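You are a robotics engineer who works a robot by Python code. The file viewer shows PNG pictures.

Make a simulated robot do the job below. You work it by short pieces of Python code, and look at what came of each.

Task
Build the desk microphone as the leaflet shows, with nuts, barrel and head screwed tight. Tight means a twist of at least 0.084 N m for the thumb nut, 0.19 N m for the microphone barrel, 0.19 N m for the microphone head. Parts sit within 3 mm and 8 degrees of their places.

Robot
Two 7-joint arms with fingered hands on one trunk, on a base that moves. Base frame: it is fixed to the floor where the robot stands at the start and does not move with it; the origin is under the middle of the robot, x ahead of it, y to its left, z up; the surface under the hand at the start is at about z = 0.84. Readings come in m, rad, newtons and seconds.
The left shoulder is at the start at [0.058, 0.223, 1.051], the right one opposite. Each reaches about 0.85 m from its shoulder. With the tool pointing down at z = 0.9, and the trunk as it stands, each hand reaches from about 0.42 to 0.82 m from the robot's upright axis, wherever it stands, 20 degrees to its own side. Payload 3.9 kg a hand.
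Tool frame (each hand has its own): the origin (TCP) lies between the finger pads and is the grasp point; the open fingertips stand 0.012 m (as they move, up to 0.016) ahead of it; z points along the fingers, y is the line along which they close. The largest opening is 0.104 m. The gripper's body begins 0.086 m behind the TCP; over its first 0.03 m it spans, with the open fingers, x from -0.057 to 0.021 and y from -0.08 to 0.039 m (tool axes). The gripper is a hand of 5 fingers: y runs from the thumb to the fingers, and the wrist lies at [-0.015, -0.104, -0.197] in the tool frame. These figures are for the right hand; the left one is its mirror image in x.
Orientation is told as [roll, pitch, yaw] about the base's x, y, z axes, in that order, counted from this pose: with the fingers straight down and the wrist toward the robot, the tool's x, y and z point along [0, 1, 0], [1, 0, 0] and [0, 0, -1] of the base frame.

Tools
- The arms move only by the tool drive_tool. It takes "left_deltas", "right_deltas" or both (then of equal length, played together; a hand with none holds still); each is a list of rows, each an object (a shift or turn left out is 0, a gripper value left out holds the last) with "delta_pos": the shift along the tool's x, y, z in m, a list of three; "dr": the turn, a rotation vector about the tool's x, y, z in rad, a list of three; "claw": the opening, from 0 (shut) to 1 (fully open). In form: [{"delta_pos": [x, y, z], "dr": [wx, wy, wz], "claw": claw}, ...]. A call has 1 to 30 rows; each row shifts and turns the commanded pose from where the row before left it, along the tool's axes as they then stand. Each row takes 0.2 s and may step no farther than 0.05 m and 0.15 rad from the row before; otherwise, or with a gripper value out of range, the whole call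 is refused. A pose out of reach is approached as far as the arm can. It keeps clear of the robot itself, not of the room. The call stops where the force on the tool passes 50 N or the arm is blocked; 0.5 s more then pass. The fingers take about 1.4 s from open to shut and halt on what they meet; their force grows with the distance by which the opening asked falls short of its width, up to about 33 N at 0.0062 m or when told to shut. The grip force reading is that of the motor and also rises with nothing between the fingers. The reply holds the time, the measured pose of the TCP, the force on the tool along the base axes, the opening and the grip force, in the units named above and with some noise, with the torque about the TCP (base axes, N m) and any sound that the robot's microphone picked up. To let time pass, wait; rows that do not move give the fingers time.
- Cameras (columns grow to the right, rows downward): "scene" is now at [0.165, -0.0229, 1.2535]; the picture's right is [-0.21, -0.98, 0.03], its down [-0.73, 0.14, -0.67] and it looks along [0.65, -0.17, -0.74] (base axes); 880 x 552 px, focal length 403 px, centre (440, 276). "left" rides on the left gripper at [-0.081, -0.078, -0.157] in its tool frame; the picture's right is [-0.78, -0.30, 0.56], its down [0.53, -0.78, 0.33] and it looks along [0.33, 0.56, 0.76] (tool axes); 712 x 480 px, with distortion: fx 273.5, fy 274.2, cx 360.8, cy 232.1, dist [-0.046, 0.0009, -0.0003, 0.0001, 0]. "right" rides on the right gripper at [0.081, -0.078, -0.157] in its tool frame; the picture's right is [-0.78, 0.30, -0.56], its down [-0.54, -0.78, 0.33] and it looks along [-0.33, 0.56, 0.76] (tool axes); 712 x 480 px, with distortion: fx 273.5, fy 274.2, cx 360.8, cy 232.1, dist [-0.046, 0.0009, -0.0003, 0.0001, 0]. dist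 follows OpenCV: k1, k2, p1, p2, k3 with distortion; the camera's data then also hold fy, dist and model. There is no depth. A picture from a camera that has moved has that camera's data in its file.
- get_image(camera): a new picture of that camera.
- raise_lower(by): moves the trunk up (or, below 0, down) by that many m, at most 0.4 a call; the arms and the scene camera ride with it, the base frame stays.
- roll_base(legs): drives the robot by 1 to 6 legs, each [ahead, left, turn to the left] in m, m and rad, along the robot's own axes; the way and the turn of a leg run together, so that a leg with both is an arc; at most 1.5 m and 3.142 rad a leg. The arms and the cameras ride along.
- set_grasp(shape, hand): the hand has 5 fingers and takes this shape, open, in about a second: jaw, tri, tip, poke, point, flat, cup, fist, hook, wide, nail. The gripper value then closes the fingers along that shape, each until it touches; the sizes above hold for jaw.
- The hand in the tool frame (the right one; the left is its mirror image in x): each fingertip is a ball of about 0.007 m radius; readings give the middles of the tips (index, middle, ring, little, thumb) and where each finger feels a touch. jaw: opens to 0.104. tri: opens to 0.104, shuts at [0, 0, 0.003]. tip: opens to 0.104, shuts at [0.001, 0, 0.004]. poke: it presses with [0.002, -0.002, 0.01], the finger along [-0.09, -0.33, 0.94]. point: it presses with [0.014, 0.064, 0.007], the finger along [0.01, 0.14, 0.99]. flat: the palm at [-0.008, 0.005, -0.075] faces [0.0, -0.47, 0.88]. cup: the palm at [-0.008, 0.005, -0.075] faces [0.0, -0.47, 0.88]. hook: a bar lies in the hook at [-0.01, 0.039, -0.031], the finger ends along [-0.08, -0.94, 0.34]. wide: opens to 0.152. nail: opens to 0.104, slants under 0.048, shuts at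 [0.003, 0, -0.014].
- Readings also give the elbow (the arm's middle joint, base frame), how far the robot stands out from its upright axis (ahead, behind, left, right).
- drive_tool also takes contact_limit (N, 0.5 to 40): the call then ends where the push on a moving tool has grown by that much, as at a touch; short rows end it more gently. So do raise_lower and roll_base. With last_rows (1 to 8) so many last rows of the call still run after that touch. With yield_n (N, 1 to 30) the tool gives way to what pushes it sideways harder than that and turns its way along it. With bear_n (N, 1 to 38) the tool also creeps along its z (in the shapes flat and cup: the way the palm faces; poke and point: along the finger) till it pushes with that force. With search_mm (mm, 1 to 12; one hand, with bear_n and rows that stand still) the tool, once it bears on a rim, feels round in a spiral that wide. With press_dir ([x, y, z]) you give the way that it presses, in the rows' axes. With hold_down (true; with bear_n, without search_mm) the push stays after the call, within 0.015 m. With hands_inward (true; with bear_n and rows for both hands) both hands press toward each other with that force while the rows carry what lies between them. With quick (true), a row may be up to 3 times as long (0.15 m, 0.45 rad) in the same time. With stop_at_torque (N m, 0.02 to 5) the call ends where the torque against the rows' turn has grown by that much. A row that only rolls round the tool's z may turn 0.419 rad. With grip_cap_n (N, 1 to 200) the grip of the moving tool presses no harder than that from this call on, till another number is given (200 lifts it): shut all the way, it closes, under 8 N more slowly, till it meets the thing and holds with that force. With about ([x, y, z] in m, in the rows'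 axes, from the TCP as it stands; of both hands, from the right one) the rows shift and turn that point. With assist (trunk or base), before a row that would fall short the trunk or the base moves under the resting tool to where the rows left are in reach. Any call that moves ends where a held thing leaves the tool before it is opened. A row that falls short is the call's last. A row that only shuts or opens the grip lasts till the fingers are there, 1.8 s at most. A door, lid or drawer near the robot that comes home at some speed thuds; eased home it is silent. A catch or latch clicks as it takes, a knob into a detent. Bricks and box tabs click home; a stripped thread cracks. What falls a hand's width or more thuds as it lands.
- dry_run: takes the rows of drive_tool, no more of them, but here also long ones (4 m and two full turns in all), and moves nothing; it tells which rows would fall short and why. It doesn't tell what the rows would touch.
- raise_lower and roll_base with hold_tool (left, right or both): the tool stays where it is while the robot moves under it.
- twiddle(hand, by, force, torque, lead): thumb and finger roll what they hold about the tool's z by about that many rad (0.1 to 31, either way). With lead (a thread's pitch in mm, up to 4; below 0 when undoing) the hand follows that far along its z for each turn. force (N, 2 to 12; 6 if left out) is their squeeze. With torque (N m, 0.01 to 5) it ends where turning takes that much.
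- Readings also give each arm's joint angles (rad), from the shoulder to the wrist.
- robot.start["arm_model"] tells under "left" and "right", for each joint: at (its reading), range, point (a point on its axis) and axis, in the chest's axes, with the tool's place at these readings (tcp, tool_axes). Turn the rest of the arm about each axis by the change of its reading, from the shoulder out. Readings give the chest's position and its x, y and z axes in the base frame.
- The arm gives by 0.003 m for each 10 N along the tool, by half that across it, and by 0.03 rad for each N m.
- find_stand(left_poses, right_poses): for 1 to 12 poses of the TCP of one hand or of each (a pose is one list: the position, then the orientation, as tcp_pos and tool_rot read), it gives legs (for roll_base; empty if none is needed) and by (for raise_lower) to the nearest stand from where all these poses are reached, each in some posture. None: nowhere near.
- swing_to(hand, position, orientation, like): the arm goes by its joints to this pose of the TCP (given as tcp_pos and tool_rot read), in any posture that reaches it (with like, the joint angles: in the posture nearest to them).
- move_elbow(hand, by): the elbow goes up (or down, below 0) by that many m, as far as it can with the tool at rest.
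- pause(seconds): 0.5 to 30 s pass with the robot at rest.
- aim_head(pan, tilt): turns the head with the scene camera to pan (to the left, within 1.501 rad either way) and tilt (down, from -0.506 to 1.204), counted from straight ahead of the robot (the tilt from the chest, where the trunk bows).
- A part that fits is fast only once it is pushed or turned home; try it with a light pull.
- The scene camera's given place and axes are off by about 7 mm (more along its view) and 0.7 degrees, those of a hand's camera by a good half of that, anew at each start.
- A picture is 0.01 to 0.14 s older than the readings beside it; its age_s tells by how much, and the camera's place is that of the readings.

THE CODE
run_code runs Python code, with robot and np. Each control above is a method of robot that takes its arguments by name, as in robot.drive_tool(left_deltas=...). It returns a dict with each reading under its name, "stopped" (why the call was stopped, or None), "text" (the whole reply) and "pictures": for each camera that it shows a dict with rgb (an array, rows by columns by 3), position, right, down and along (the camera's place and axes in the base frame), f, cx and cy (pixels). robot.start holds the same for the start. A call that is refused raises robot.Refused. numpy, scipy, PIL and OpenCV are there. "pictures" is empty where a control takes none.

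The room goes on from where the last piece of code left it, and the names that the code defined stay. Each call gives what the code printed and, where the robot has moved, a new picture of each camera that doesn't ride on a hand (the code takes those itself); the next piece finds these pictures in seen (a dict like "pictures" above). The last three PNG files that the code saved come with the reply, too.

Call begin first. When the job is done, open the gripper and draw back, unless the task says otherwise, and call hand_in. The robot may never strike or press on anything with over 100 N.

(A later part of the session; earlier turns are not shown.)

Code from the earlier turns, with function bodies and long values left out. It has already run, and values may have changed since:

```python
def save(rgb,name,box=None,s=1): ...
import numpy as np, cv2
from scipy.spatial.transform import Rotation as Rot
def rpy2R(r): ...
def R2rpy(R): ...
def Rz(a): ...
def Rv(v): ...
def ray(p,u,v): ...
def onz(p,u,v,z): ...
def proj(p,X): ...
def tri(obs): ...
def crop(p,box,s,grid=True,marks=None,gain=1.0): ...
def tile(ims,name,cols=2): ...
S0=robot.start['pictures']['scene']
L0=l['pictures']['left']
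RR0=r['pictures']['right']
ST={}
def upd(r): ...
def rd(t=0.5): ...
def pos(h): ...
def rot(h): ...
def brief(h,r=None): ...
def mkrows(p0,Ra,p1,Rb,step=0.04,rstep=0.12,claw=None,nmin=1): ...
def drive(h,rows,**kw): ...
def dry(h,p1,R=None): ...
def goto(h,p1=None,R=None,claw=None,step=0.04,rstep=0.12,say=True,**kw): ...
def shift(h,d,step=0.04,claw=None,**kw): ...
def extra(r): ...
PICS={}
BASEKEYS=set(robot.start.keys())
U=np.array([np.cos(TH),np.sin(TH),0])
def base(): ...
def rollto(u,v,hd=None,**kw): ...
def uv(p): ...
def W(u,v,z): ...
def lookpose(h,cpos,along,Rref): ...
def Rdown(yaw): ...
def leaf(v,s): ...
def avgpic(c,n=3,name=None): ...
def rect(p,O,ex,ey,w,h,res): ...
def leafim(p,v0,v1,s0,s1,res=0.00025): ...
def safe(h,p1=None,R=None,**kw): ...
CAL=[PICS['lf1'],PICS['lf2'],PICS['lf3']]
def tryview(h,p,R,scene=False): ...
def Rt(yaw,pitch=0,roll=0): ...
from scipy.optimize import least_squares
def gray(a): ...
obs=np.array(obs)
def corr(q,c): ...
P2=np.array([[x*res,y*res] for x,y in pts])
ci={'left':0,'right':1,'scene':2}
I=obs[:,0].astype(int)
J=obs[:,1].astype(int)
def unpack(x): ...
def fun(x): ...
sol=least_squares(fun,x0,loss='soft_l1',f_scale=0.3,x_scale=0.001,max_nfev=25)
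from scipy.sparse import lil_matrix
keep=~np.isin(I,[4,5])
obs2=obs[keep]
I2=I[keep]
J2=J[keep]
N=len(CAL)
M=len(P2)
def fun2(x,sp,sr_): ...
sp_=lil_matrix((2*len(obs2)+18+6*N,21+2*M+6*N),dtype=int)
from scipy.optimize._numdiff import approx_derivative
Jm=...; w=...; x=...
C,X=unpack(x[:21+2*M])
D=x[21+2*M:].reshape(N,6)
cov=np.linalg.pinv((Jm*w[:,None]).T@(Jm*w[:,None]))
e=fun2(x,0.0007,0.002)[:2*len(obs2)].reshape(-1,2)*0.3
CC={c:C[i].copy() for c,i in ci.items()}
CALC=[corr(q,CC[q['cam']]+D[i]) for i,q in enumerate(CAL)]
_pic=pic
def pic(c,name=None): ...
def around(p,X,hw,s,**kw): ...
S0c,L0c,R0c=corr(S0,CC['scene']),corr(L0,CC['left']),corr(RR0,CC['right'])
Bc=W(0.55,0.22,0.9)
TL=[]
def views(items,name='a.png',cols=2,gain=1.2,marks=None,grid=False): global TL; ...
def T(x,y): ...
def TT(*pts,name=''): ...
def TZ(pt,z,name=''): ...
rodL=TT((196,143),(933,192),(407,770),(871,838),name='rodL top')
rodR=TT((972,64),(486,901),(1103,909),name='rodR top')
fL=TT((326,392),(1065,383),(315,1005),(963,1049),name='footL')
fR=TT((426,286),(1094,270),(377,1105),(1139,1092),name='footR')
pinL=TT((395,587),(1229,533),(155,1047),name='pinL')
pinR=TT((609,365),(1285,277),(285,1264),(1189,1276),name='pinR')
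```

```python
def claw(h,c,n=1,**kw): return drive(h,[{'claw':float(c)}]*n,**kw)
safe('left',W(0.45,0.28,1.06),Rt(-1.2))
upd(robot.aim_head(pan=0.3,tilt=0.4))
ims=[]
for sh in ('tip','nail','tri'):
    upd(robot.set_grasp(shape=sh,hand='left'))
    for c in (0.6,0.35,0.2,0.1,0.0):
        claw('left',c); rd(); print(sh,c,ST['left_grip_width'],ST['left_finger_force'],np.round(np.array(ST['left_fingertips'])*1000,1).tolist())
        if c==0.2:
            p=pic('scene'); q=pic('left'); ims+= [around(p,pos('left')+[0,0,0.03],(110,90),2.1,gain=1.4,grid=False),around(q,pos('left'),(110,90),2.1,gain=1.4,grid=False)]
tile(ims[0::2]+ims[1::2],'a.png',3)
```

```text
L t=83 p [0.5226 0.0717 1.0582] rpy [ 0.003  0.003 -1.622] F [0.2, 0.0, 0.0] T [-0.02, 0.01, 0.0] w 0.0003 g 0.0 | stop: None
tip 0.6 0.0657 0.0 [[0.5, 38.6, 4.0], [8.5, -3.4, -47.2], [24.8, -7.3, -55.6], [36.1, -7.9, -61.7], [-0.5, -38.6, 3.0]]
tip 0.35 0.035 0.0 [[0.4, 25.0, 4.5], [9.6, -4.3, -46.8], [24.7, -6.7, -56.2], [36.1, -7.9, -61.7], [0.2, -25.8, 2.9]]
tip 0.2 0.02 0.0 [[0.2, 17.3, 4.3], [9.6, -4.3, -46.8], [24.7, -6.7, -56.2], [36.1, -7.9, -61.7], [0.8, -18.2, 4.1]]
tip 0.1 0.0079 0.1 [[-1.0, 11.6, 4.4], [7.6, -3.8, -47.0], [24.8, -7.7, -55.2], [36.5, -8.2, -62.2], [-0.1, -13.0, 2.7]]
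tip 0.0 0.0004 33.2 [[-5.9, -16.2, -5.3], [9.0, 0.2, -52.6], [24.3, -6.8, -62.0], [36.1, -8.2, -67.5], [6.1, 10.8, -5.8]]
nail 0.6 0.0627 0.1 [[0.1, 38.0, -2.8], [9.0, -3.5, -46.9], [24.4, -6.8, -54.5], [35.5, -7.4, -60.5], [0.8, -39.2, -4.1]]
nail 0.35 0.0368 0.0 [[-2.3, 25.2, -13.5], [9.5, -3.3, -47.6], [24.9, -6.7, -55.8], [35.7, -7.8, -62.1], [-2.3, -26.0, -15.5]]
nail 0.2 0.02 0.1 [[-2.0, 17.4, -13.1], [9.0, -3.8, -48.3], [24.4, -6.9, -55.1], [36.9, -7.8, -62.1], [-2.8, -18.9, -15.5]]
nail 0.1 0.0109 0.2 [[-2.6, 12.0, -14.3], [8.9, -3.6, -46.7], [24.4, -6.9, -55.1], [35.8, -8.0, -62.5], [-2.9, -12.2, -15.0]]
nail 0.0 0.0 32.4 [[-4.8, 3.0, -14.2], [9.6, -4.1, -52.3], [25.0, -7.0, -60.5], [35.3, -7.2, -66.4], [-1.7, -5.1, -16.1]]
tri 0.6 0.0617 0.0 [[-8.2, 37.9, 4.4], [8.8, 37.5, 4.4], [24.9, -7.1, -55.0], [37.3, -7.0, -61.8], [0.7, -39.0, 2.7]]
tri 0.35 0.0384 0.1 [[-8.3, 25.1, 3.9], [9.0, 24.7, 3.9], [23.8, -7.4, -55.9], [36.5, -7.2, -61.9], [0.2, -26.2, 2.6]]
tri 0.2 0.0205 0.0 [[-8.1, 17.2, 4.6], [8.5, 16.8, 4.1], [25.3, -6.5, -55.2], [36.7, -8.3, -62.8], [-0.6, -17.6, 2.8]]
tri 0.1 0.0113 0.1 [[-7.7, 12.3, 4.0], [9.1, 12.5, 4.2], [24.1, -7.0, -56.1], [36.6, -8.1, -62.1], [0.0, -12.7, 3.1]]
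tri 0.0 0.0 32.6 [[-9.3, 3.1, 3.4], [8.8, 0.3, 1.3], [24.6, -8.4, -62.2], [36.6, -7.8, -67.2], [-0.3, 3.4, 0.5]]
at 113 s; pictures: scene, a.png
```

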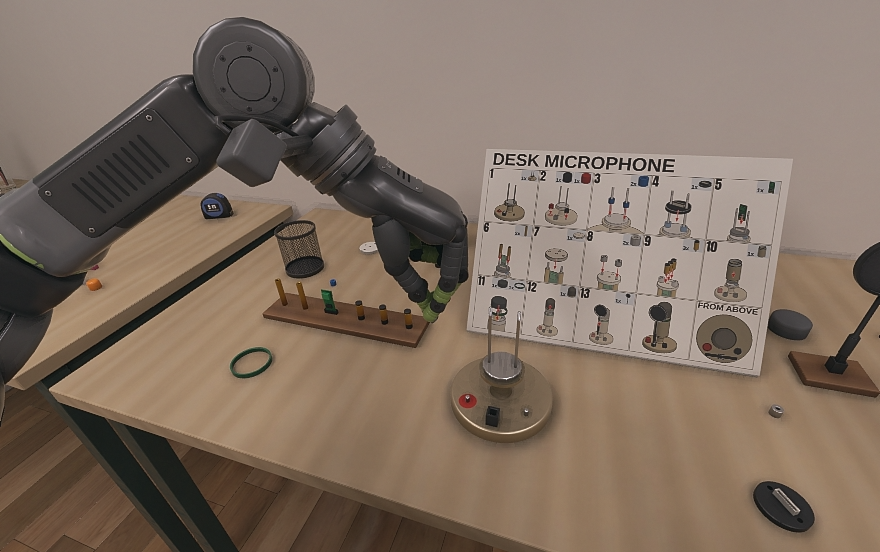

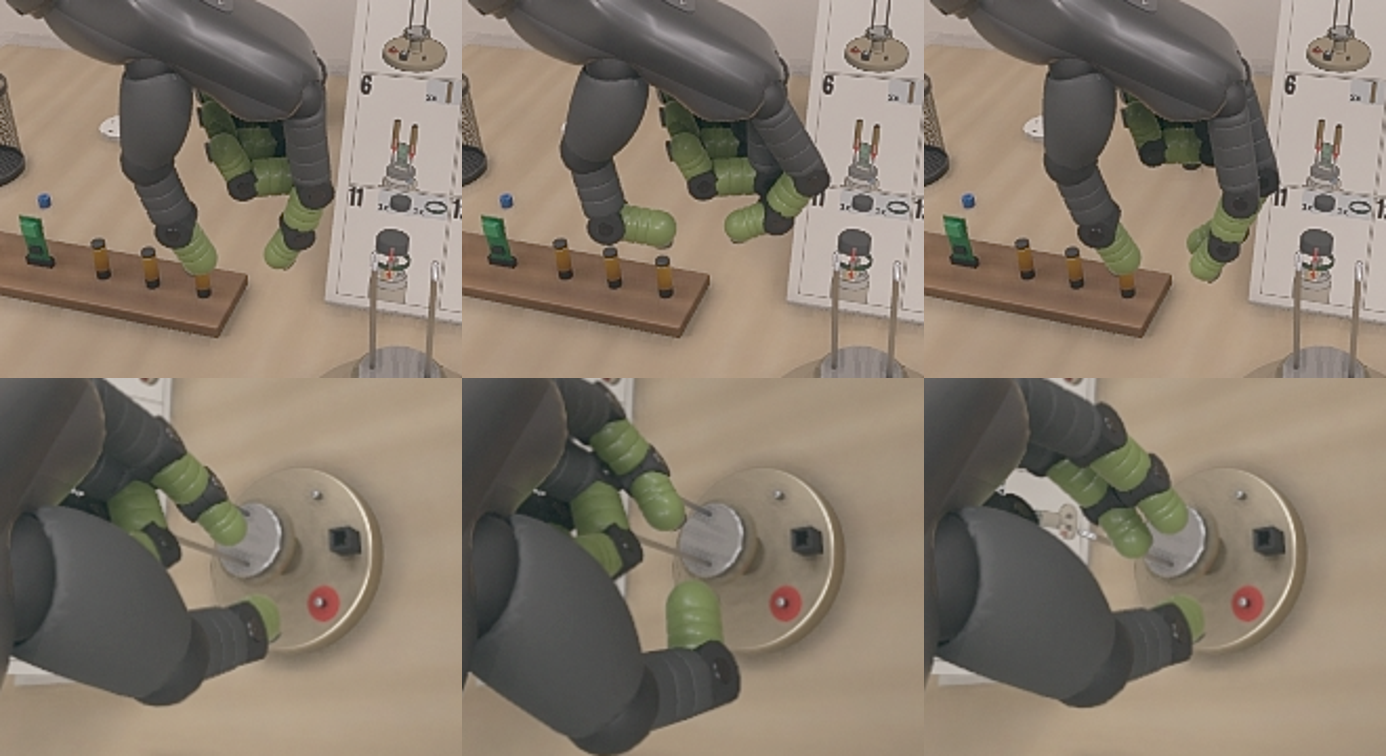

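```python
claw('left',0.4)
safe('left',W(0.5,0.42,1.1),Rt(-0.3))
q=tryview('right',W(0.36,-0.12,1.08),Rt(1.5,0,0))
q=tryview('right',W(0.30,-0.12,1.08),Rt(1.9,0,0)) or q
mk=[W(u,0.134,z) for u in (0,0.1,0.2,0.3) for z in (0.84,0.7,0.5)]
tile([crop(q,(0,0,712,480),1.5,marks=proj(q,np.array(mk)),gain=1.3)],'a.png')
views([(CALC[23],W(0.88,0.5,0.86),(130,80),5.4)],None)
zt=0.843
for n,pt,z in [('red',(665,318),zt+.016),('black',(908,487),zt+.016),('wdisc',(533,408),zt+.006),('blue',(336,583),zt+.009),('barrel',(975,420),zt),('basket',(190,503),zt)]: TZ(pt,z,n)
print(uv(onz(CALC[26],0,318,zt)),uv(onz(CALC[26],879,405,zt)))
for px in [(228,466),(176,460),(652,526),(718,534)]: print(uv(onz(CALC[26],*px,0)))
```

```text
L t=119 p [0.6285 0.1803 1.098 ] rpy [-0.002 -0.004 -0.717] F [-0.1, 0.7, 0.6] T [-0.03, 0.0, 0.03] w 0.0402 g 0.2 | stop: None
red [0.9771 0.561  0.859 ]
black [0.8634 0.408  0.859 ]
wdisc [0.8985 0.5891 0.849 ]
blue [0.7423 0.594  0.852 ]
barrel [0.953  0.4089 0.843 ]
basket [0.7912 0.6947 0.843 ]
[0.3774 0.7281 0.843 ] [ 0.3739 -0.2912  0.843 ]
[0.4197 0.8127 0.    ]
[0.4188 0.9745 0.    ]
[ 0.3998 -0.3854  0.    ]
[ 0.4002 -0.5533  0.    ]
at 125 s; pictures: scene, a.png
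```

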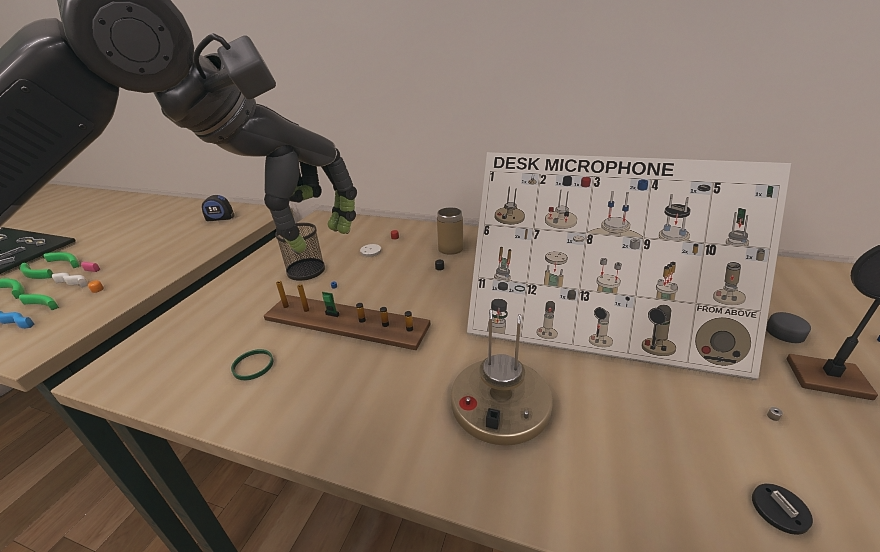

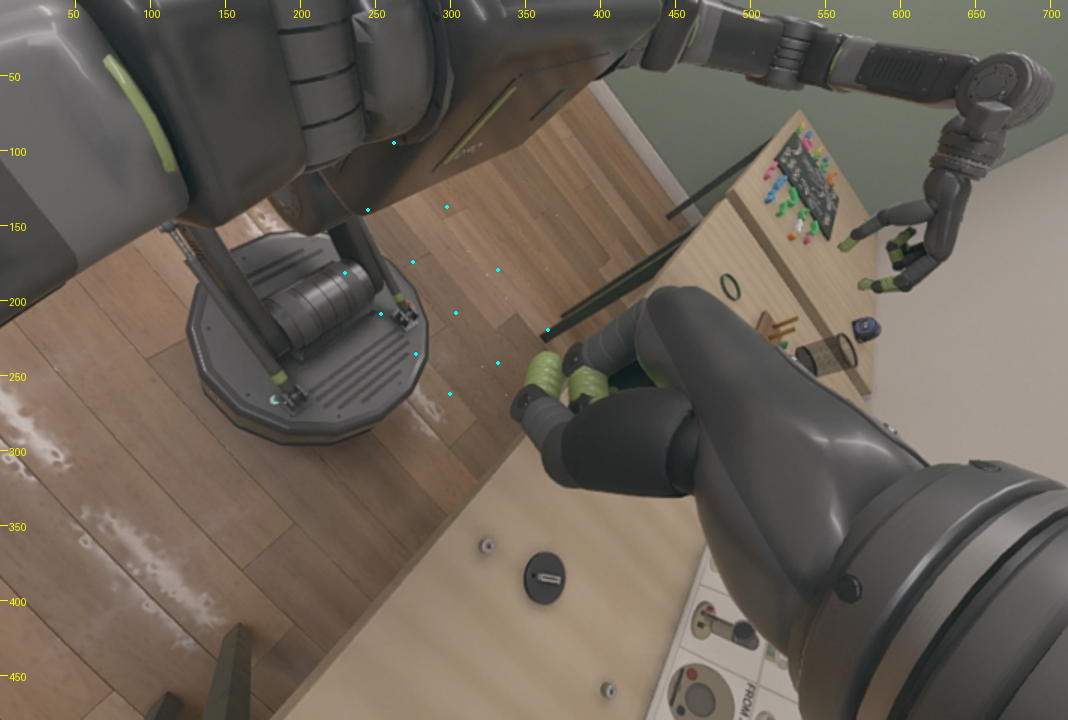

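```python
def pose(p,R): return [float(x) for x in p]+[float(x) for x in R2rpy(R)]
def stand(h,ps):
    r=robot.find_stand(**{h+'_poses':[pose(*p) for p in ps]}); print(r['text'] if isinstance(r,dict) else r); return r
safe('right',W(0.33,-0.2,1.15),Rt(0.5))
r=stand('left',[(W(0.977,0.561,0.855),Rt(0)),(W(0.977,0.561,0.95),Rt(0))])
print({k:v for k,v in r.items() if k!='text'})
r=stand('left',[(W(0.513,0.255,0.87),Rt(0.5)),(W(0.543,0.234,1.03),Rt(0))])
r=stand('right',[(W(0.513,0.18,0.87),Rt(-0.5)),(W(0.543,0.2,1.03),Rt(0))])
print(base())
```

```text
R t=128 p [ 0.2199 -0.3168  1.1489] rpy [-0.003 -0.001  0.077] F [0.5, 0.0, -0.5] T [0.02, -0.01, 0.0] w 0.0 g 0.1 | stop: None
legs: [[0.3, 0.075, 0.0], [0.0, 0.0, -0.262]]
by: 0.0
{'stopped': None, 'legs': [[0.3, 0.075, 0.0], [0.0, 0.0, -0.262]], 'by': 0.0, 'pictures': {}}
legs: []
by: 0.0
legs: []
by: 0.0
[ 0.0534  0.1229 -0.402 ]
at 128 s; pictures: scene
```

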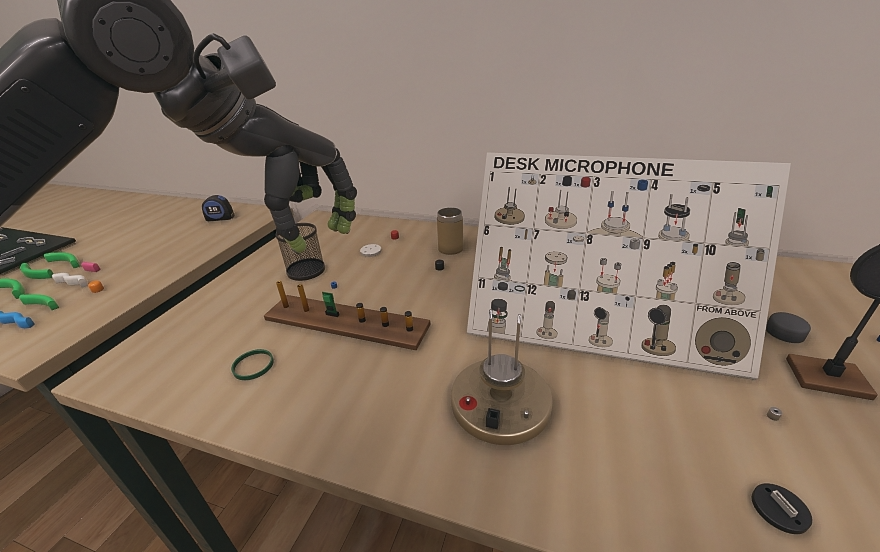

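```python
rollto(0.0,0.36); rollto(0.2,0.36)
upd(robot.aim_head(pan=0.2,tilt=0.5))
print(uv(pos('left')),uv(pos('right')))
print(dry('left',W(0.977,0.561,0.855),Rt(0)))
safe('left',W(0.88,0.6,1.04),Rt(0)); rd(); a=avgpic('left',2,'far1')
safe('left',W(0.95,0.58,0.96),Rt(0)); rd(); b=avgpic('left',2,'far2'); s=avgpic('scene',2,'far3')
redp=W(0.977,0.561,0.855)
views([(a,redp,(80,80),4),(b,redp,(80,80),4),(s,redp,(80,80),4)],cols=2)
```

```text
base uv [ 0.0033  0.3614 -0.42  ] None []
base uv [ 0.1973  0.3615 -0.417 ] None []
[0.7028 0.6407 1.0986] [0.5197 0.0232 1.1504]
every row is in reach
left fingertips at the last pose, as now bent (base frame): [[1.143, 0.098, 0.852], [1.15, 0.113, 0.852], [1.125, 0.142, 0.911], [1.128, 0.152, 0.918], [1.095, 0.128, 0.852]]
L t=134 p [1.0473 0.1933 1.0383] rpy [ 0.     0.006 -0.418] F [0.5, 0.9, 0.2] T [-0.03, 0.05, -0.03] w 0.0403 g 0.0 | stop: None
L t=137 p [1.1059 0.1408 0.9642] rpy [-0.004 -0.005 -0.416] F [0.9, 0.8, 0.2] T [-0.02, 0.0, -0.01] w 0.0403 g 0.0 | stop: None
  off by 0.0060 m 0.007 rad
at 137 s; pictures: scene, a.png
```

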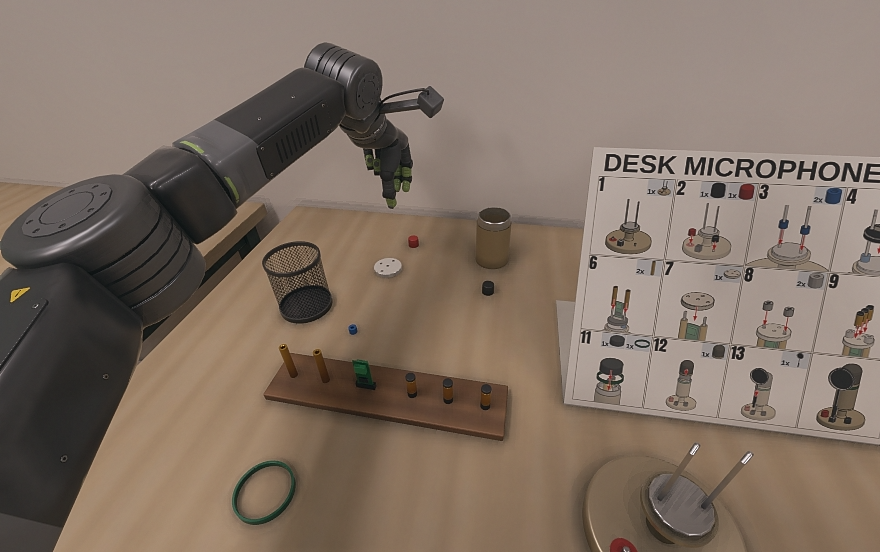

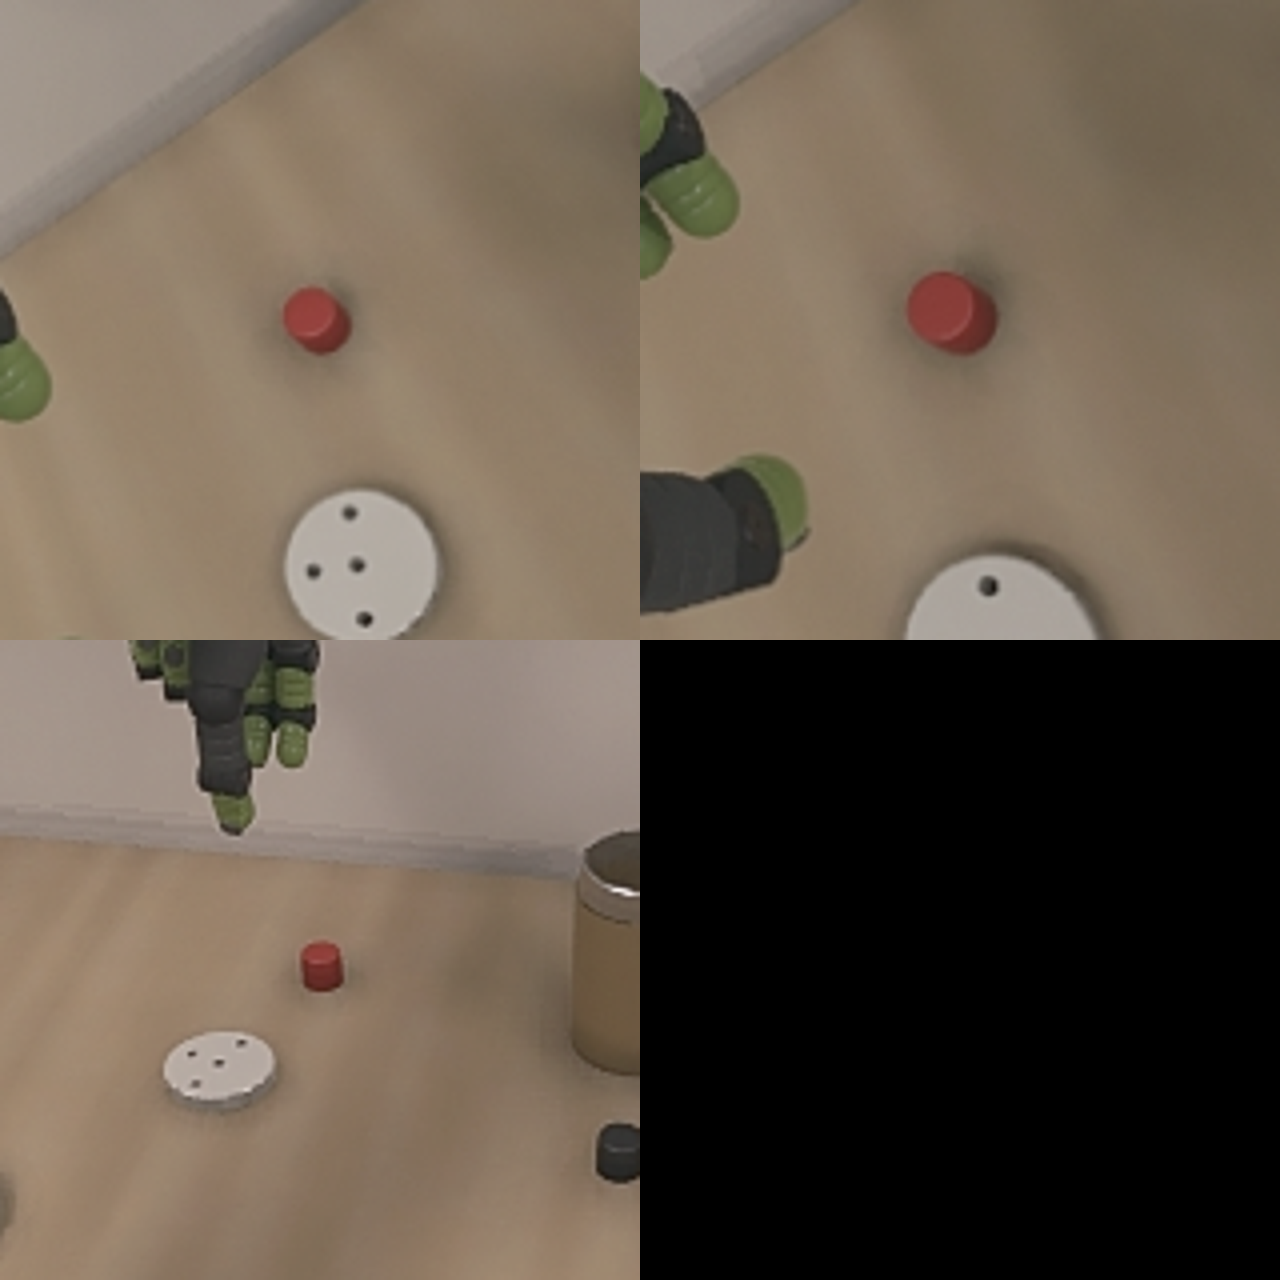

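```python
red=TT((311,313),(941,305),(321,951),name='red top')
h1=TT((350,513),(989,586),(241,1043),name='hole far')
h2=TT((365,619),(196,1084),name='hole near')
h3=TT((358,565),(219,1063),name='hole mid')
h4=TT((314,571),(192,1054),name='hole side')
print(np.linalg.norm(h1-h2),np.linalg.norm(h3-h4))
def circ(c,r,n=24): return [np.array(c)+r*np.array([np.cos(t),np.sin(t),0]) for t in np.linspace(0,2*np.pi,n,endpoint=False)]
def fine(h,p,R=None,tol=0.0004,n=3,**kw):
    R=rot(h) if R is None else R
    for i in range(n):
        goto(h,p,R,say=False,**kw)
        if ST['stopped']: break
        rd()
        if np.linalg.norm(pos(h)-p)<tol and np.linalg.norm(Rot.from_matrix(rot(h).T@R).as_rotvec())<0.004: break
    brief(h)
claw('left',0.38)
fine('left',np.r_[red[:2],0.895],Rt(0))
a=avgpic('left',2); s=avgpic('scene',2)
views([(a,red,(60,50),5.5),(s,red,(40,33),8.2)],marks=circ(red,0.009)+circ(red-[0,0,0.016],0.009))
```

```text
red top [0.9827 0.563  0.8568] [0.0012, 0.0011, 0.0002]
hole far [0.9179 0.5846 0.8471] [0.0007, 0.0007, 0.0001]
hole near [0.8854 0.5953 0.8474] [0.0002, 0.0002]
hole mid [0.9011 0.5895 0.8479] [0.0003, 0.0003]
hole side [0.9061 0.6035 0.8475] [0.0005, 0.0005]
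0.03427759967767588 0.014820237527208898
L t=142 p [1.126  0.1164 0.895 ] rpy [-0.001  0.002 -0.417] F [0.8, 0.5, 0.5] T [0.01, 0.0, -0.05] w 0.0389 g 0.0 | stop: None
at 142 s; pictures: scene, a.png
```

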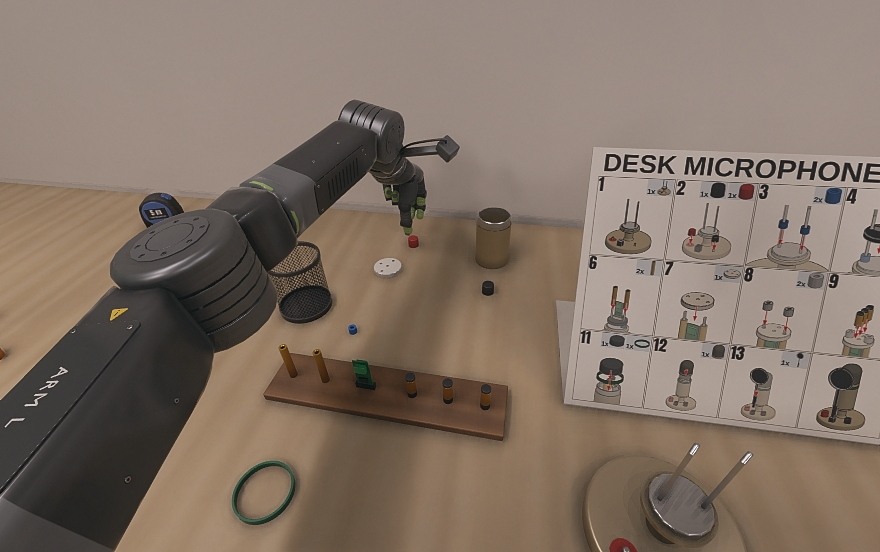

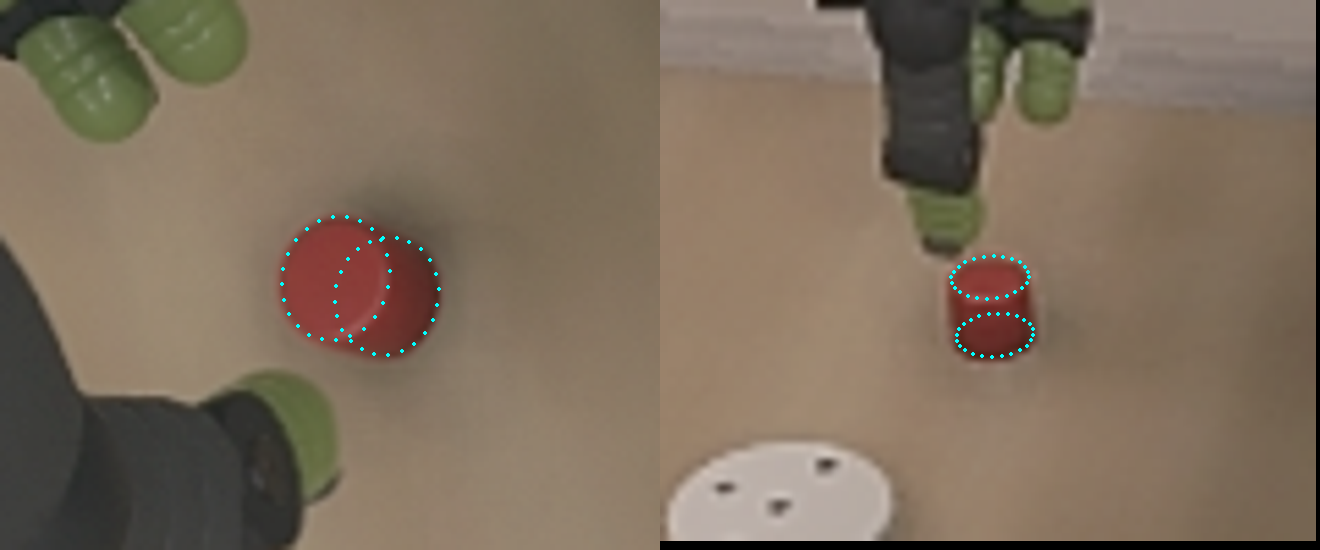

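```python
ZT=0.8405
def tips(h): print('tips',np.round(np.array(ST[h+'_fingertips'])[[0,1,4]]*1000,1).tolist(),'w',ST[h+'_grip_width'],'g',ST[h+'_finger_force'],extra(LAST) if 'LAST' in globals() else '')
def upd(r):
    global LAST; LAST=r
    ST.update({k:v for k,v in r.items() if k not in('pictures',)}); return r
BASEKEYS|={'left_mean force','right_mean force'}
g=np.r_[red[:2],0.8545]-0.001*U
goto('left',g,Rt(0),step=0.01,contact_limit=5); fine('left',g,Rt(0))
claw('left',0.0,grip_cap_n=12); tips('left'); rd(); tips('left'); brief('left')
a=avgpic('left',2)
shift('left',[0,0,0.04],step=0.01); rd(); tips('left'); b=avgpic('left',2)
views([(a,red,(60,50),5.5),(b,red+[0,0,0.04],(60,50),5.5)],marks=circ(red,0.0095)+circ(red-[0,0,0.016],0.0095))
```

```text
L t=144 p [1.126  0.1162 0.8559] rpy [ 0.003 -0.005 -0.418] F [0.2, 0.2, 0.3] T [-0.02, 0.01, -0.02] w 0.0389 g 0.0 | stop: None
L t=147 p [1.1252 0.1149 0.8558] rpy [-0.003  0.    -0.418] F [-0.6, 0.0, 0.5] T [-0.01, 0.0, 0.03] w 0.0389 g 0.0 | stop: None
tips [[-9.0, 10.9, 4.8], [8.5, 13.2, 4.0], [0.6, -13.0, 2.4]] w 0.0125 g 12.0 ['left_touch: [[-0.0049, 0.0082, 0.0046], [0.0076, 0.0103, 0.0029], -, -, [0.0002, -0.0075, 0.0038]]', "left joints allow a turn about the tool's z of: [0.175, -0.524]"]
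tips [[-7.9, 12.0, 4.3], [8.5, 13.2, 4.0], [0.6, -13.0, 2.4]] w 0.0125 g 12.4 ['left_touch: [[-0.0052, 0.0078, 0.0038], [0.0076, 0.0098, 0.0041], -, -, [0.0013, -0.0083, 0.0045]]']
L t=149 p [1.1254 0.1147 0.8555] rpy [-0.004  0.    -0.418] F [-0.1, -0.3, 1.1] T [0.02, -0.04, -0.01] w 0.0125 g 12.4 | stop: None
tips [[-7.9, 12.0, 4.3], [8.5, 13.2, 4.0], [1.0, -13.3, 2.5]] w 0.0128 g 11.9 ['left_touch: [[-0.0051, 0.0079, 0.0035], [0.0068, 0.0101, 0.004], -, -, [0.0013, -0.0081, 0.0029]]']
at 151 s; pictures: scene, a.png
```

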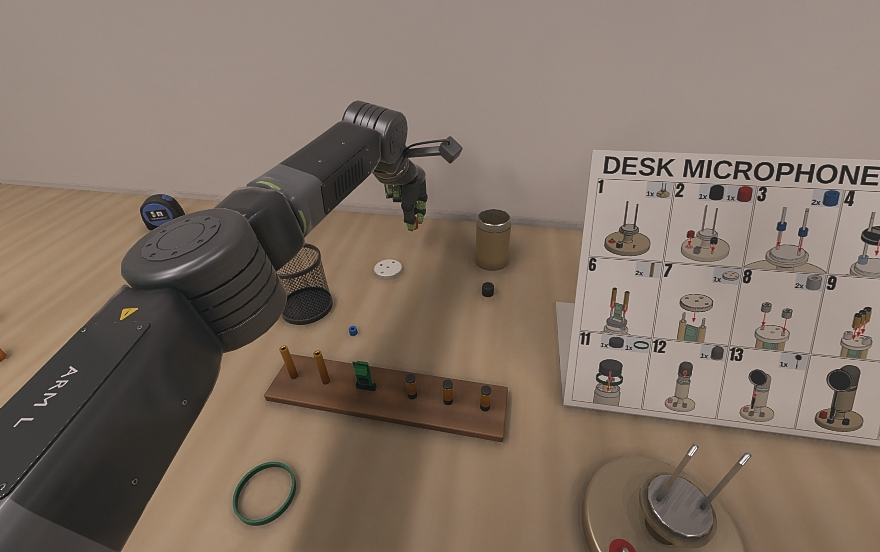

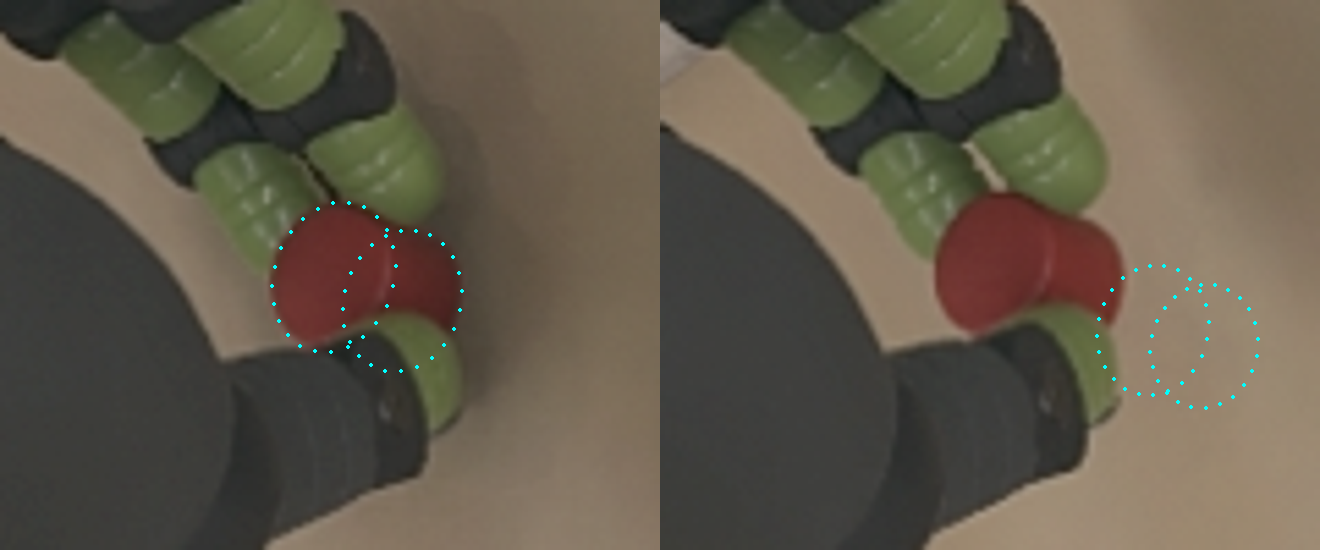

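```python
def totool(p,X): return p['R'].T@(X-p['tcp'])
def fromtool(p,x): return p['tcp']+p['R']@np.array(x)
print(totool(a,red))
safe('left',W(0.95,0.56,1.05),Rt(0),step=0.02)
safe('left',W(0.72,0.56,1.08),Rt(0),step=0.03)
rollto(0.02,0.36); rollto(0.02,0.217)
upd(robot.aim_head(pan=0.0,tilt=0.6))
print(uv(pos('left')),uv(pos('right')))
safe('left',W(0.5137,0.30,1.0),Rt(0.5),step=0.03)
safe('left',W(0.5137-0.01,0.27,0.93),Rt(0.5),step=0.02)
print(dry('right',W(0.56,0.03,0.92),Rt(1.2,-0.2)))
rd(); tips('left')
a=avgpic('left',2); s=avgpic('scene',2)
views([(a,pinL,(70,60),5),(s,pinL,(50,43),7)],marks=[pinL,pinR,rodL,rodR,fL,fR]+circ(fromtool(a,[0,0.002,-0.0013]),0.0095))
```

```text
[ 0.0013  0.0007 -0.0013]
L t=153 p [1.0948 0.1261 1.0474] rpy [ 0.001 -0.002 -0.419] F [-0.4, 0.0, -1.2] T [0.01, 0.02, -0.01] w 0.0127 g 12.0 | stop: None
L t=155 p [0.8848 0.2213 1.0801] rpy [-0.001 -0.002 -0.419] F [-0.4, 0.0, 0.0] T [-0.01, 0.01, 0.03] w 0.0127 g 11.9 | stop: None
base uv [ 0.022   0.3559 -0.419 ] None ['left_touch: [[-0.0044, 0.0081, 0.0037], [0.0068, 0.01, 0.0042], -, -, [0.0008, -0.0076, 0.0028]]']
base uv [ 0.0208  0.2175 -0.417 ] None ['left_touch: [[-0.0052, 0.008, 0.0037], [0.0068, 0.0099, 0.0045], -, -, [0.0004, -0.0082, 0.0027]]']
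[0.5386 0.4217 1.0795] [ 0.3444 -0.1179  1.1489]
L t=162 p [0.5905 0.0655 1.0011] rpy [0.001 0.002 0.08 ] F [0.9, -0.3, 0.1] T [0.0, -0.06, 0.0] w 0.0126 g 12.2 | stop: None
L t=163 p [0.5716 0.0425 0.9256] rpy [ 0.001 -0.001  0.085] F [0.6, 0.2, 0.1] T [0.01, 0.0, 0.03] w 0.0102 g 12.4 | stop: None
  off by 0.0047 m 0.003 rad
every row is in reach
right fingertips at the last pose, as now bent (base frame): [[0.508, -0.209, 0.976], [0.517, -0.221, 0.975], [0.525, -0.234, 0.979], [0.533, -0.243, 0.984], [0.519, -0.177, 0.942]]
tips [[-9.3, 9.6, 4.3], [9.0, 13.0, 2.9], [-0.6, -14.4, 2.4]] w 0.0102 g 12.2 ['left_touch: [[-0.0058, 0.0066, 0.0034], [0.0072, 0.0081, 0.0051], -, -, [0.0002, -0.0092, 0.0042]]']
at 163 s; pictures: scene, a.png
```

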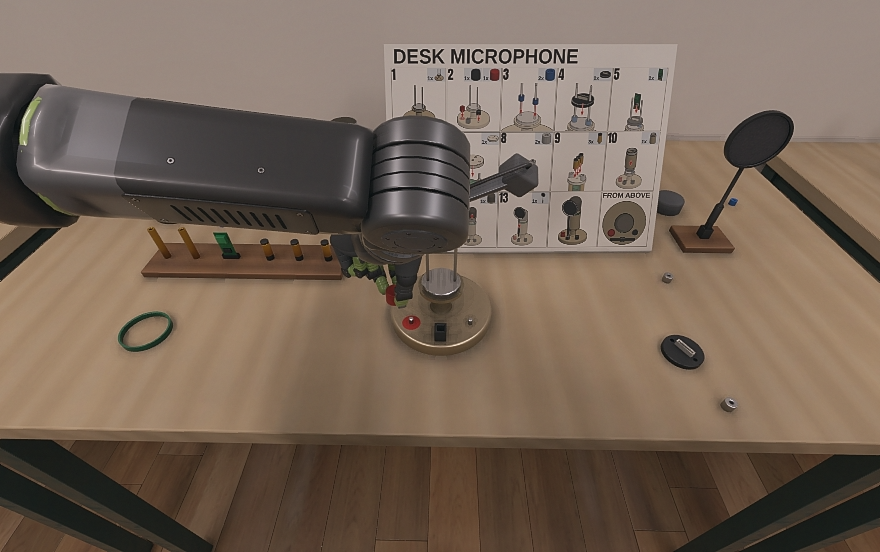

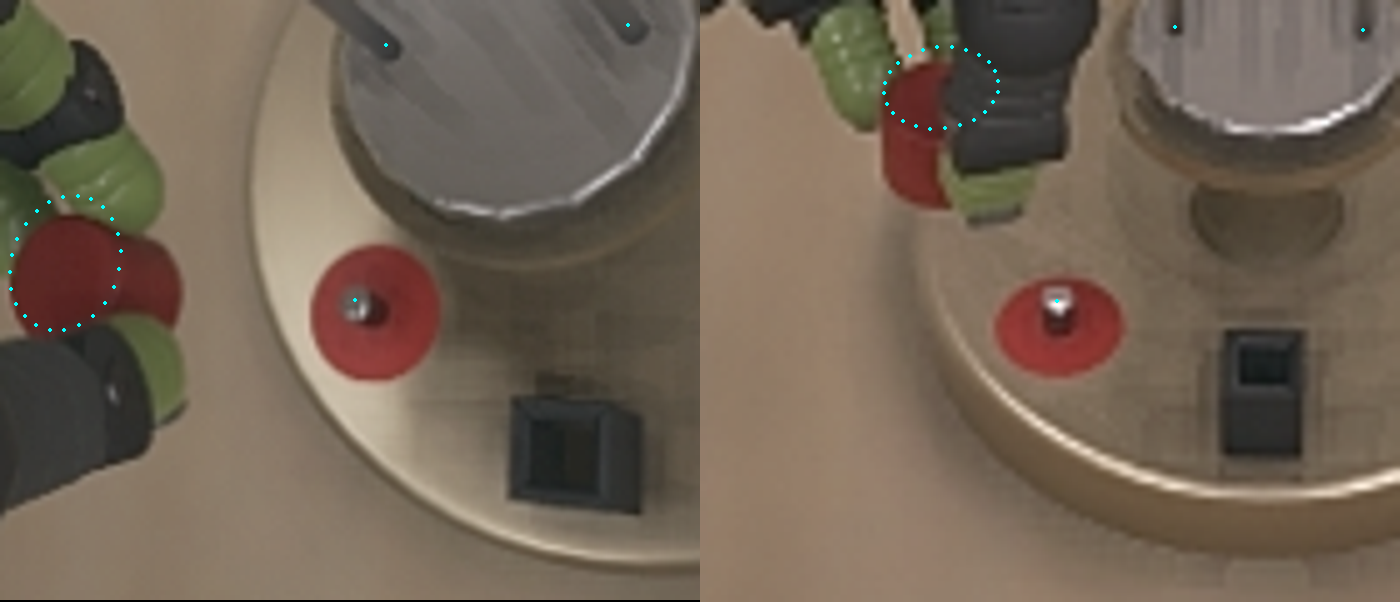

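```python
open('f.py','w').write('''
from scipy.ndimage import map_coordinates, gaussian_filter
def axisR(tx,ty): return Rv([tx,ty,0])
def cylpts(p,c,ax,r,h,n=40,parts='tbs'):
    """c: top centre, ax: unit axis (up). visible edge samples and tangents"""
    e1=np.cross(ax,[0.3,0.9,0.1]); e1/=np.linalg.norm(e1); e2=np.cross(ax,e1)
    d=p['position']-c; a0=np.arctan2(d@e2,d@e1); dist=np.hypot(d@e1,d@e2); half=np.arccos(min(1,r/max(dist,1e-6)))
    P=[];Tg=[]
    def add(cc,ts):
        for t in ts: P.append(cc+r*(np.cos(t)*e1+np.sin(t)*e2)); Tg.append(-np.sin(t)*e1+np.cos(t)*e2)
    if 't' in parts: add(c,a0+np.linspace(0,2*np.pi,n,endpoint=False))
    if 'k' in parts: add(c,a0+np.linspace(half,2*np.pi-half,n//2))
    if 'b' in parts: add(c-h*ax,a0+np.linspace(-half,half,n//2))
    if 's' in parts:
        for t in (a0-half,a0+half):
            for s in np.linspace(0.1,0.9,int(np.clip(h/0.0015,3,24))): P.append(c-s*h*ax+r*(np.cos(t)*e1+np.sin(t)*e2)); Tg.append(ax)
    return np.array(P),np.array(Tg)
def edgefit(pics,model,x0,sig,rng=(3,2,1.5,1.5),thr=4,green=True,mask=None):
    """model(p,x)->(points,tangents)"""
    x0=np.array(x0,float); x=x0.copy(); sig=np.array(sig,float)
    ims=[np.stack([gaussian_filter(np.asarray(p['rgb'])[...,k].astype(float),0.5) for k in range(3)],-1) for p in pics]
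    for R_ in rng:
        data=[]
        for p,im in zip(pics,ims):
            P,Tg=model(p,x); q=proj(p,P); t=proj(p,P+1e-4*Tg)-q; t/=np.linalg.norm(t,axis=1)[:,None]; nn=np.stack([t[:,1],-t[:,0]],1)
            s=np.arange(-R_-1,R_+1.01,0.25); Q=q[:,None,:]+s[None,:,None]*nn[:,None,:]
            prof=np.stack([map_coordinates(im[...,k],[Q[...,1],Q[...,0]],order=3,mode='nearest') for k in range(3)],-1)
            g=np.linalg.norm(prof[:,4:]-prof[:,:-4],axis=2); ss=s[2:-2]
            k=np.argmax(g*np.exp(-0.5*(ss/(1.5*R_))**2),1); ok=(k>0)&(k<len(ss)-1); k=k.clip(1,len(ss)-2); i=np.arange(len(k))
            den=g[i,k-1]-2*g[i,k]+g[i,k+1]; off=ss[k]+0.25*np.clip(0.5*(g[i,k-1]-g[i,k+1])/np.where(den<-1e-6,den,-1e-6),-1,1)
            ok&=g[i,k]>thr
            if green:
                gr=(prof[...,1]>prof[...,0]+2)&(prof[...,1]>prof[...,2]+12); ok&=gr.sum(1)<3
            if mask is not None: ok&=mask(p,q,prof)
            data.append((ok,q+off[:,None]*nn,nn))
        def f(y):
            o=[((proj(p,model(p,y)[0])-qq)*nn).sum(1)[ok]/0.3 for p,(ok,qq,nn) in zip(pics,data)]
            return np.concatenate(o+[(y-x0)/sig])
        so=least_squares(f,x,loss='cauchy',x_scale=sig); x=so.x
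    e=so.fun[:-len(x)]
    return x,dict(n=[int(d[0].sum()) for d in data],inl=int((abs(e)<1.5).sum()),med=round(float(np.median(abs(e))*0.3),2))
def fitcyl(pics,c,r,h,parts='tbs',sp=0.003,sz=0.003,st=0.1,sr=1e-5,sh=1e-5,ax0=(0,0),name='',**kw):
    def model(p,x): return cylpts(p,x[:3],axisR(x[3],x[4])[:,2],x[5],h*1.0,parts=parts) if sh<=1e-5 else cylpts_h(p,x,h,parts)
    def cylpts_h(p,x,h,parts):
        P,Tg=cylpts(p,x[:3],axisR(x[3],x[4])[:,2],x[5],h,parts=parts); ax=axisR(x[3],x[4])[:,2]
        return P+np.outer((P-x[:3])@ax*(x[6]/h-1),ax),Tg
    x,info=edgefit(pics,model,[*c,*ax0,r,h],[sp,sp,sz,st,st,sr,sh],**kw)
    ax=axisR(x[3],x[4])[:,2]
    o=dict(top=x[:3],ax=ax,r=x[5],h=x[6],bot=x[:3]-x[6]*ax,pts=lambda p:model(p,x)[0])
    print(name,'top',uv(o['top']),'bot',uv(o['bot']),'lean(u,v) deg',np.degrees(uv(ax)[:2]).round(1),'r %.4f h %.4f'%(x[5],x[6]),info)
    return o
def views(items,name='a.png',cols=2,gain=1.2,marks=None,grid=False,fits=()):
    global TL
    TL=[]; ims=[]
    for p,X,hw,s in items:
        c=proj(p,X) if len(X)==3 else X; hw=(hw,hw) if np.isscalar(hw) else hw
        box=[int(round(b)) for b in (c[0]-hw[0],c[1]-hw[1])]; box+=[box[0]+2*hw[0],box[1]+2*hw[1]]
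        ms=([] if marks is None else list(marks))+[q for f in fits for q in f['pts'](p)[::2]]
        mk=np.atleast_2d(proj(p,np.array(ms))) if ms else None
        ims.append(crop(p,box,s,grid=grid,gain=gain,marks=mk)); TL.append([p,box,s])
    w=max(i.width for i in ims); h=max(i.height for i in ims)
    for k,t in enumerate(TL): t.append(((k%cols)*w,(k//cols)*h,w,h))
    if name: tile(ims,name,cols)
''')
exec(open('f.py').read())
pinL2=TT((357,303),(1058,298),name='pin top'); TT((376,312),(1060,327),name='disc')
k=fitcyl([a,s],fromtool(a,[0.001,-0.001,-0.0013]),0.0095,0.0163,sr=0.0005,name='red')
print(totool(a,k['top']),totool(a,k['bot']))
views([(a,k['top'],(35,30),8),(s,k['top'],(20,17),14)],fits=[k],gain=1.5)
```

```text
pin top [0.5132 0.2549 0.8675] [0.0003, 0.0003]
disc [0.5131 0.2549 0.8593] [0.0003, 0.0003]
red top [0.5068 0.2716 0.9272] bot [0.5052 0.2723 0.911 ] lean(u,v) deg [ 5.6 -2.3] r 0.0098 h 0.0163 {'n': [48, 51], 'inl': 65, 'med': 0.26}
[0.0006 0.0016 0.0001] [0.0019 0.0005 0.0163]
at 163 s; pictures: a.png
```

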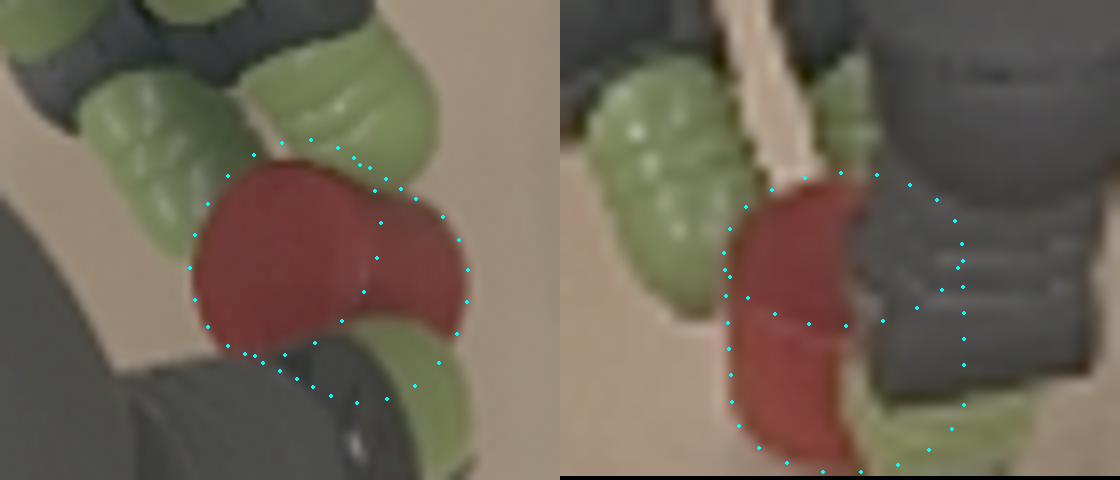

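```python
def exmask(*discs):
    D=[(T(x,y),r/[t for t in TL if t[0] is T(x,y)[0]][0][2]) for x,y,r in discs]
    def m(p,q,prof):
        ok=np.ones(len(q),bool)
        for (pp,u_,v_),r in D:
            if pp is p: ok&=np.hypot(q[:,0]-u_,q[:,1]-v_)>r
        return ok
    return m
k=fitcyl([a,s],fromtool(a,[0.001,-0.001,-0.0013]),0.0095,0.0163,sr=0.0003,name='red',green=False,mask=exmask((360,420,115),(270,420,70),(960,250,125),(950,400,115)))
print(totool(a,k['top']),totool(a,k['bot']))
views([(a,k['top'],(35,30),8),(s,k['top'],(20,17),14)],fits=[k],gain=1.5)
```

```text
red top [0.5052 0.2716 0.9271] bot [0.5056 0.2723 0.9108] lean(u,v) deg [-1.6 -2.4] r 0.0096 h 0.0163 {'n': [50, 41], 'inl': 72, 'med': 0.22}
[0.0014 0.0002 0.0002] [0.0017 0.0009 0.0165]
at 163 s; pictures: a.png
```

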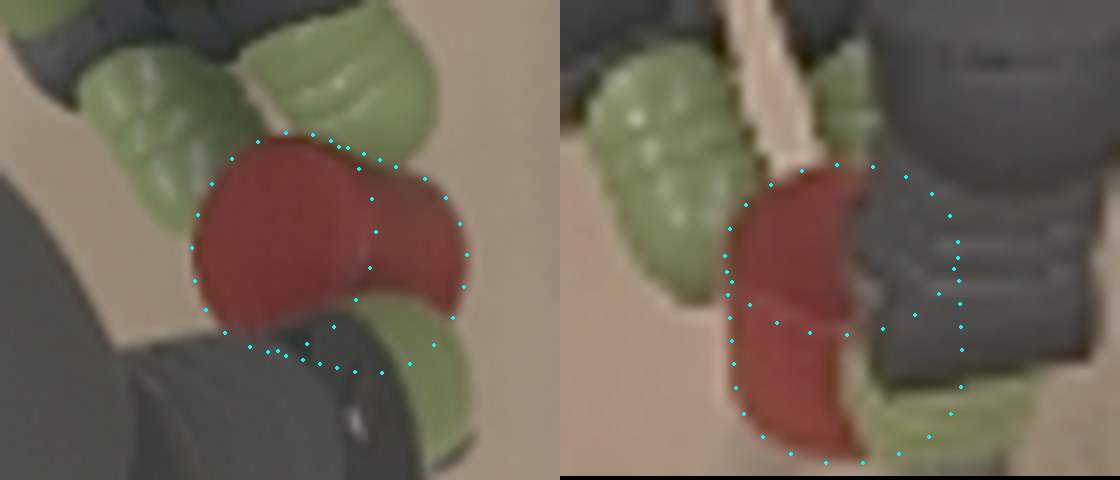

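```python
off=np.array([0.0015,0.0006,0.0163]); pinL=pinL2
Rk=Rt(0.5)
tgt=pinL+[0,0,0.005]-Rk@off
goto('left',tgt+[0,0,0.015],Rk,step=0.01,contact_limit=4)
fine('left',tgt,Rk,step=0.005,contact_limit=4)
a=avgpic('left',2); s=avgpic('scene',2)
top=fromtool(a,[0.0014,0.0003,0]); print(uv(fromtool(a,off)))
views([(a,pinL,(45,40),7),(s,pinL+[0,0,.01],(30,27),10.5)],marks=[pinL]+circ(top,0.0096)+circ(fromtool(a,off),0.0096)+circ(np.r_[pinL[:2],0.8595],0.0115),gain=1.4)
```

```text
L t=165 p [0.5705 0.0241 0.9051] rpy [ 0.001 -0.001  0.087] F [0.0, 0.1, 0.2] T [0.01, -0.01, 0.02] w 0.0106 g 12.2 | stop: None
L t=169 p [0.5719 0.0236 0.8887] rpy [ 0.001 -0.005  0.078] F [-0.6, 0.2, 0.3] T [-0.03, 0.03, 0.0] w 0.011 g 12.2 | stop: None
[0.513  0.2554 0.8724]
at 169 s; pictures: scene, a.png
```

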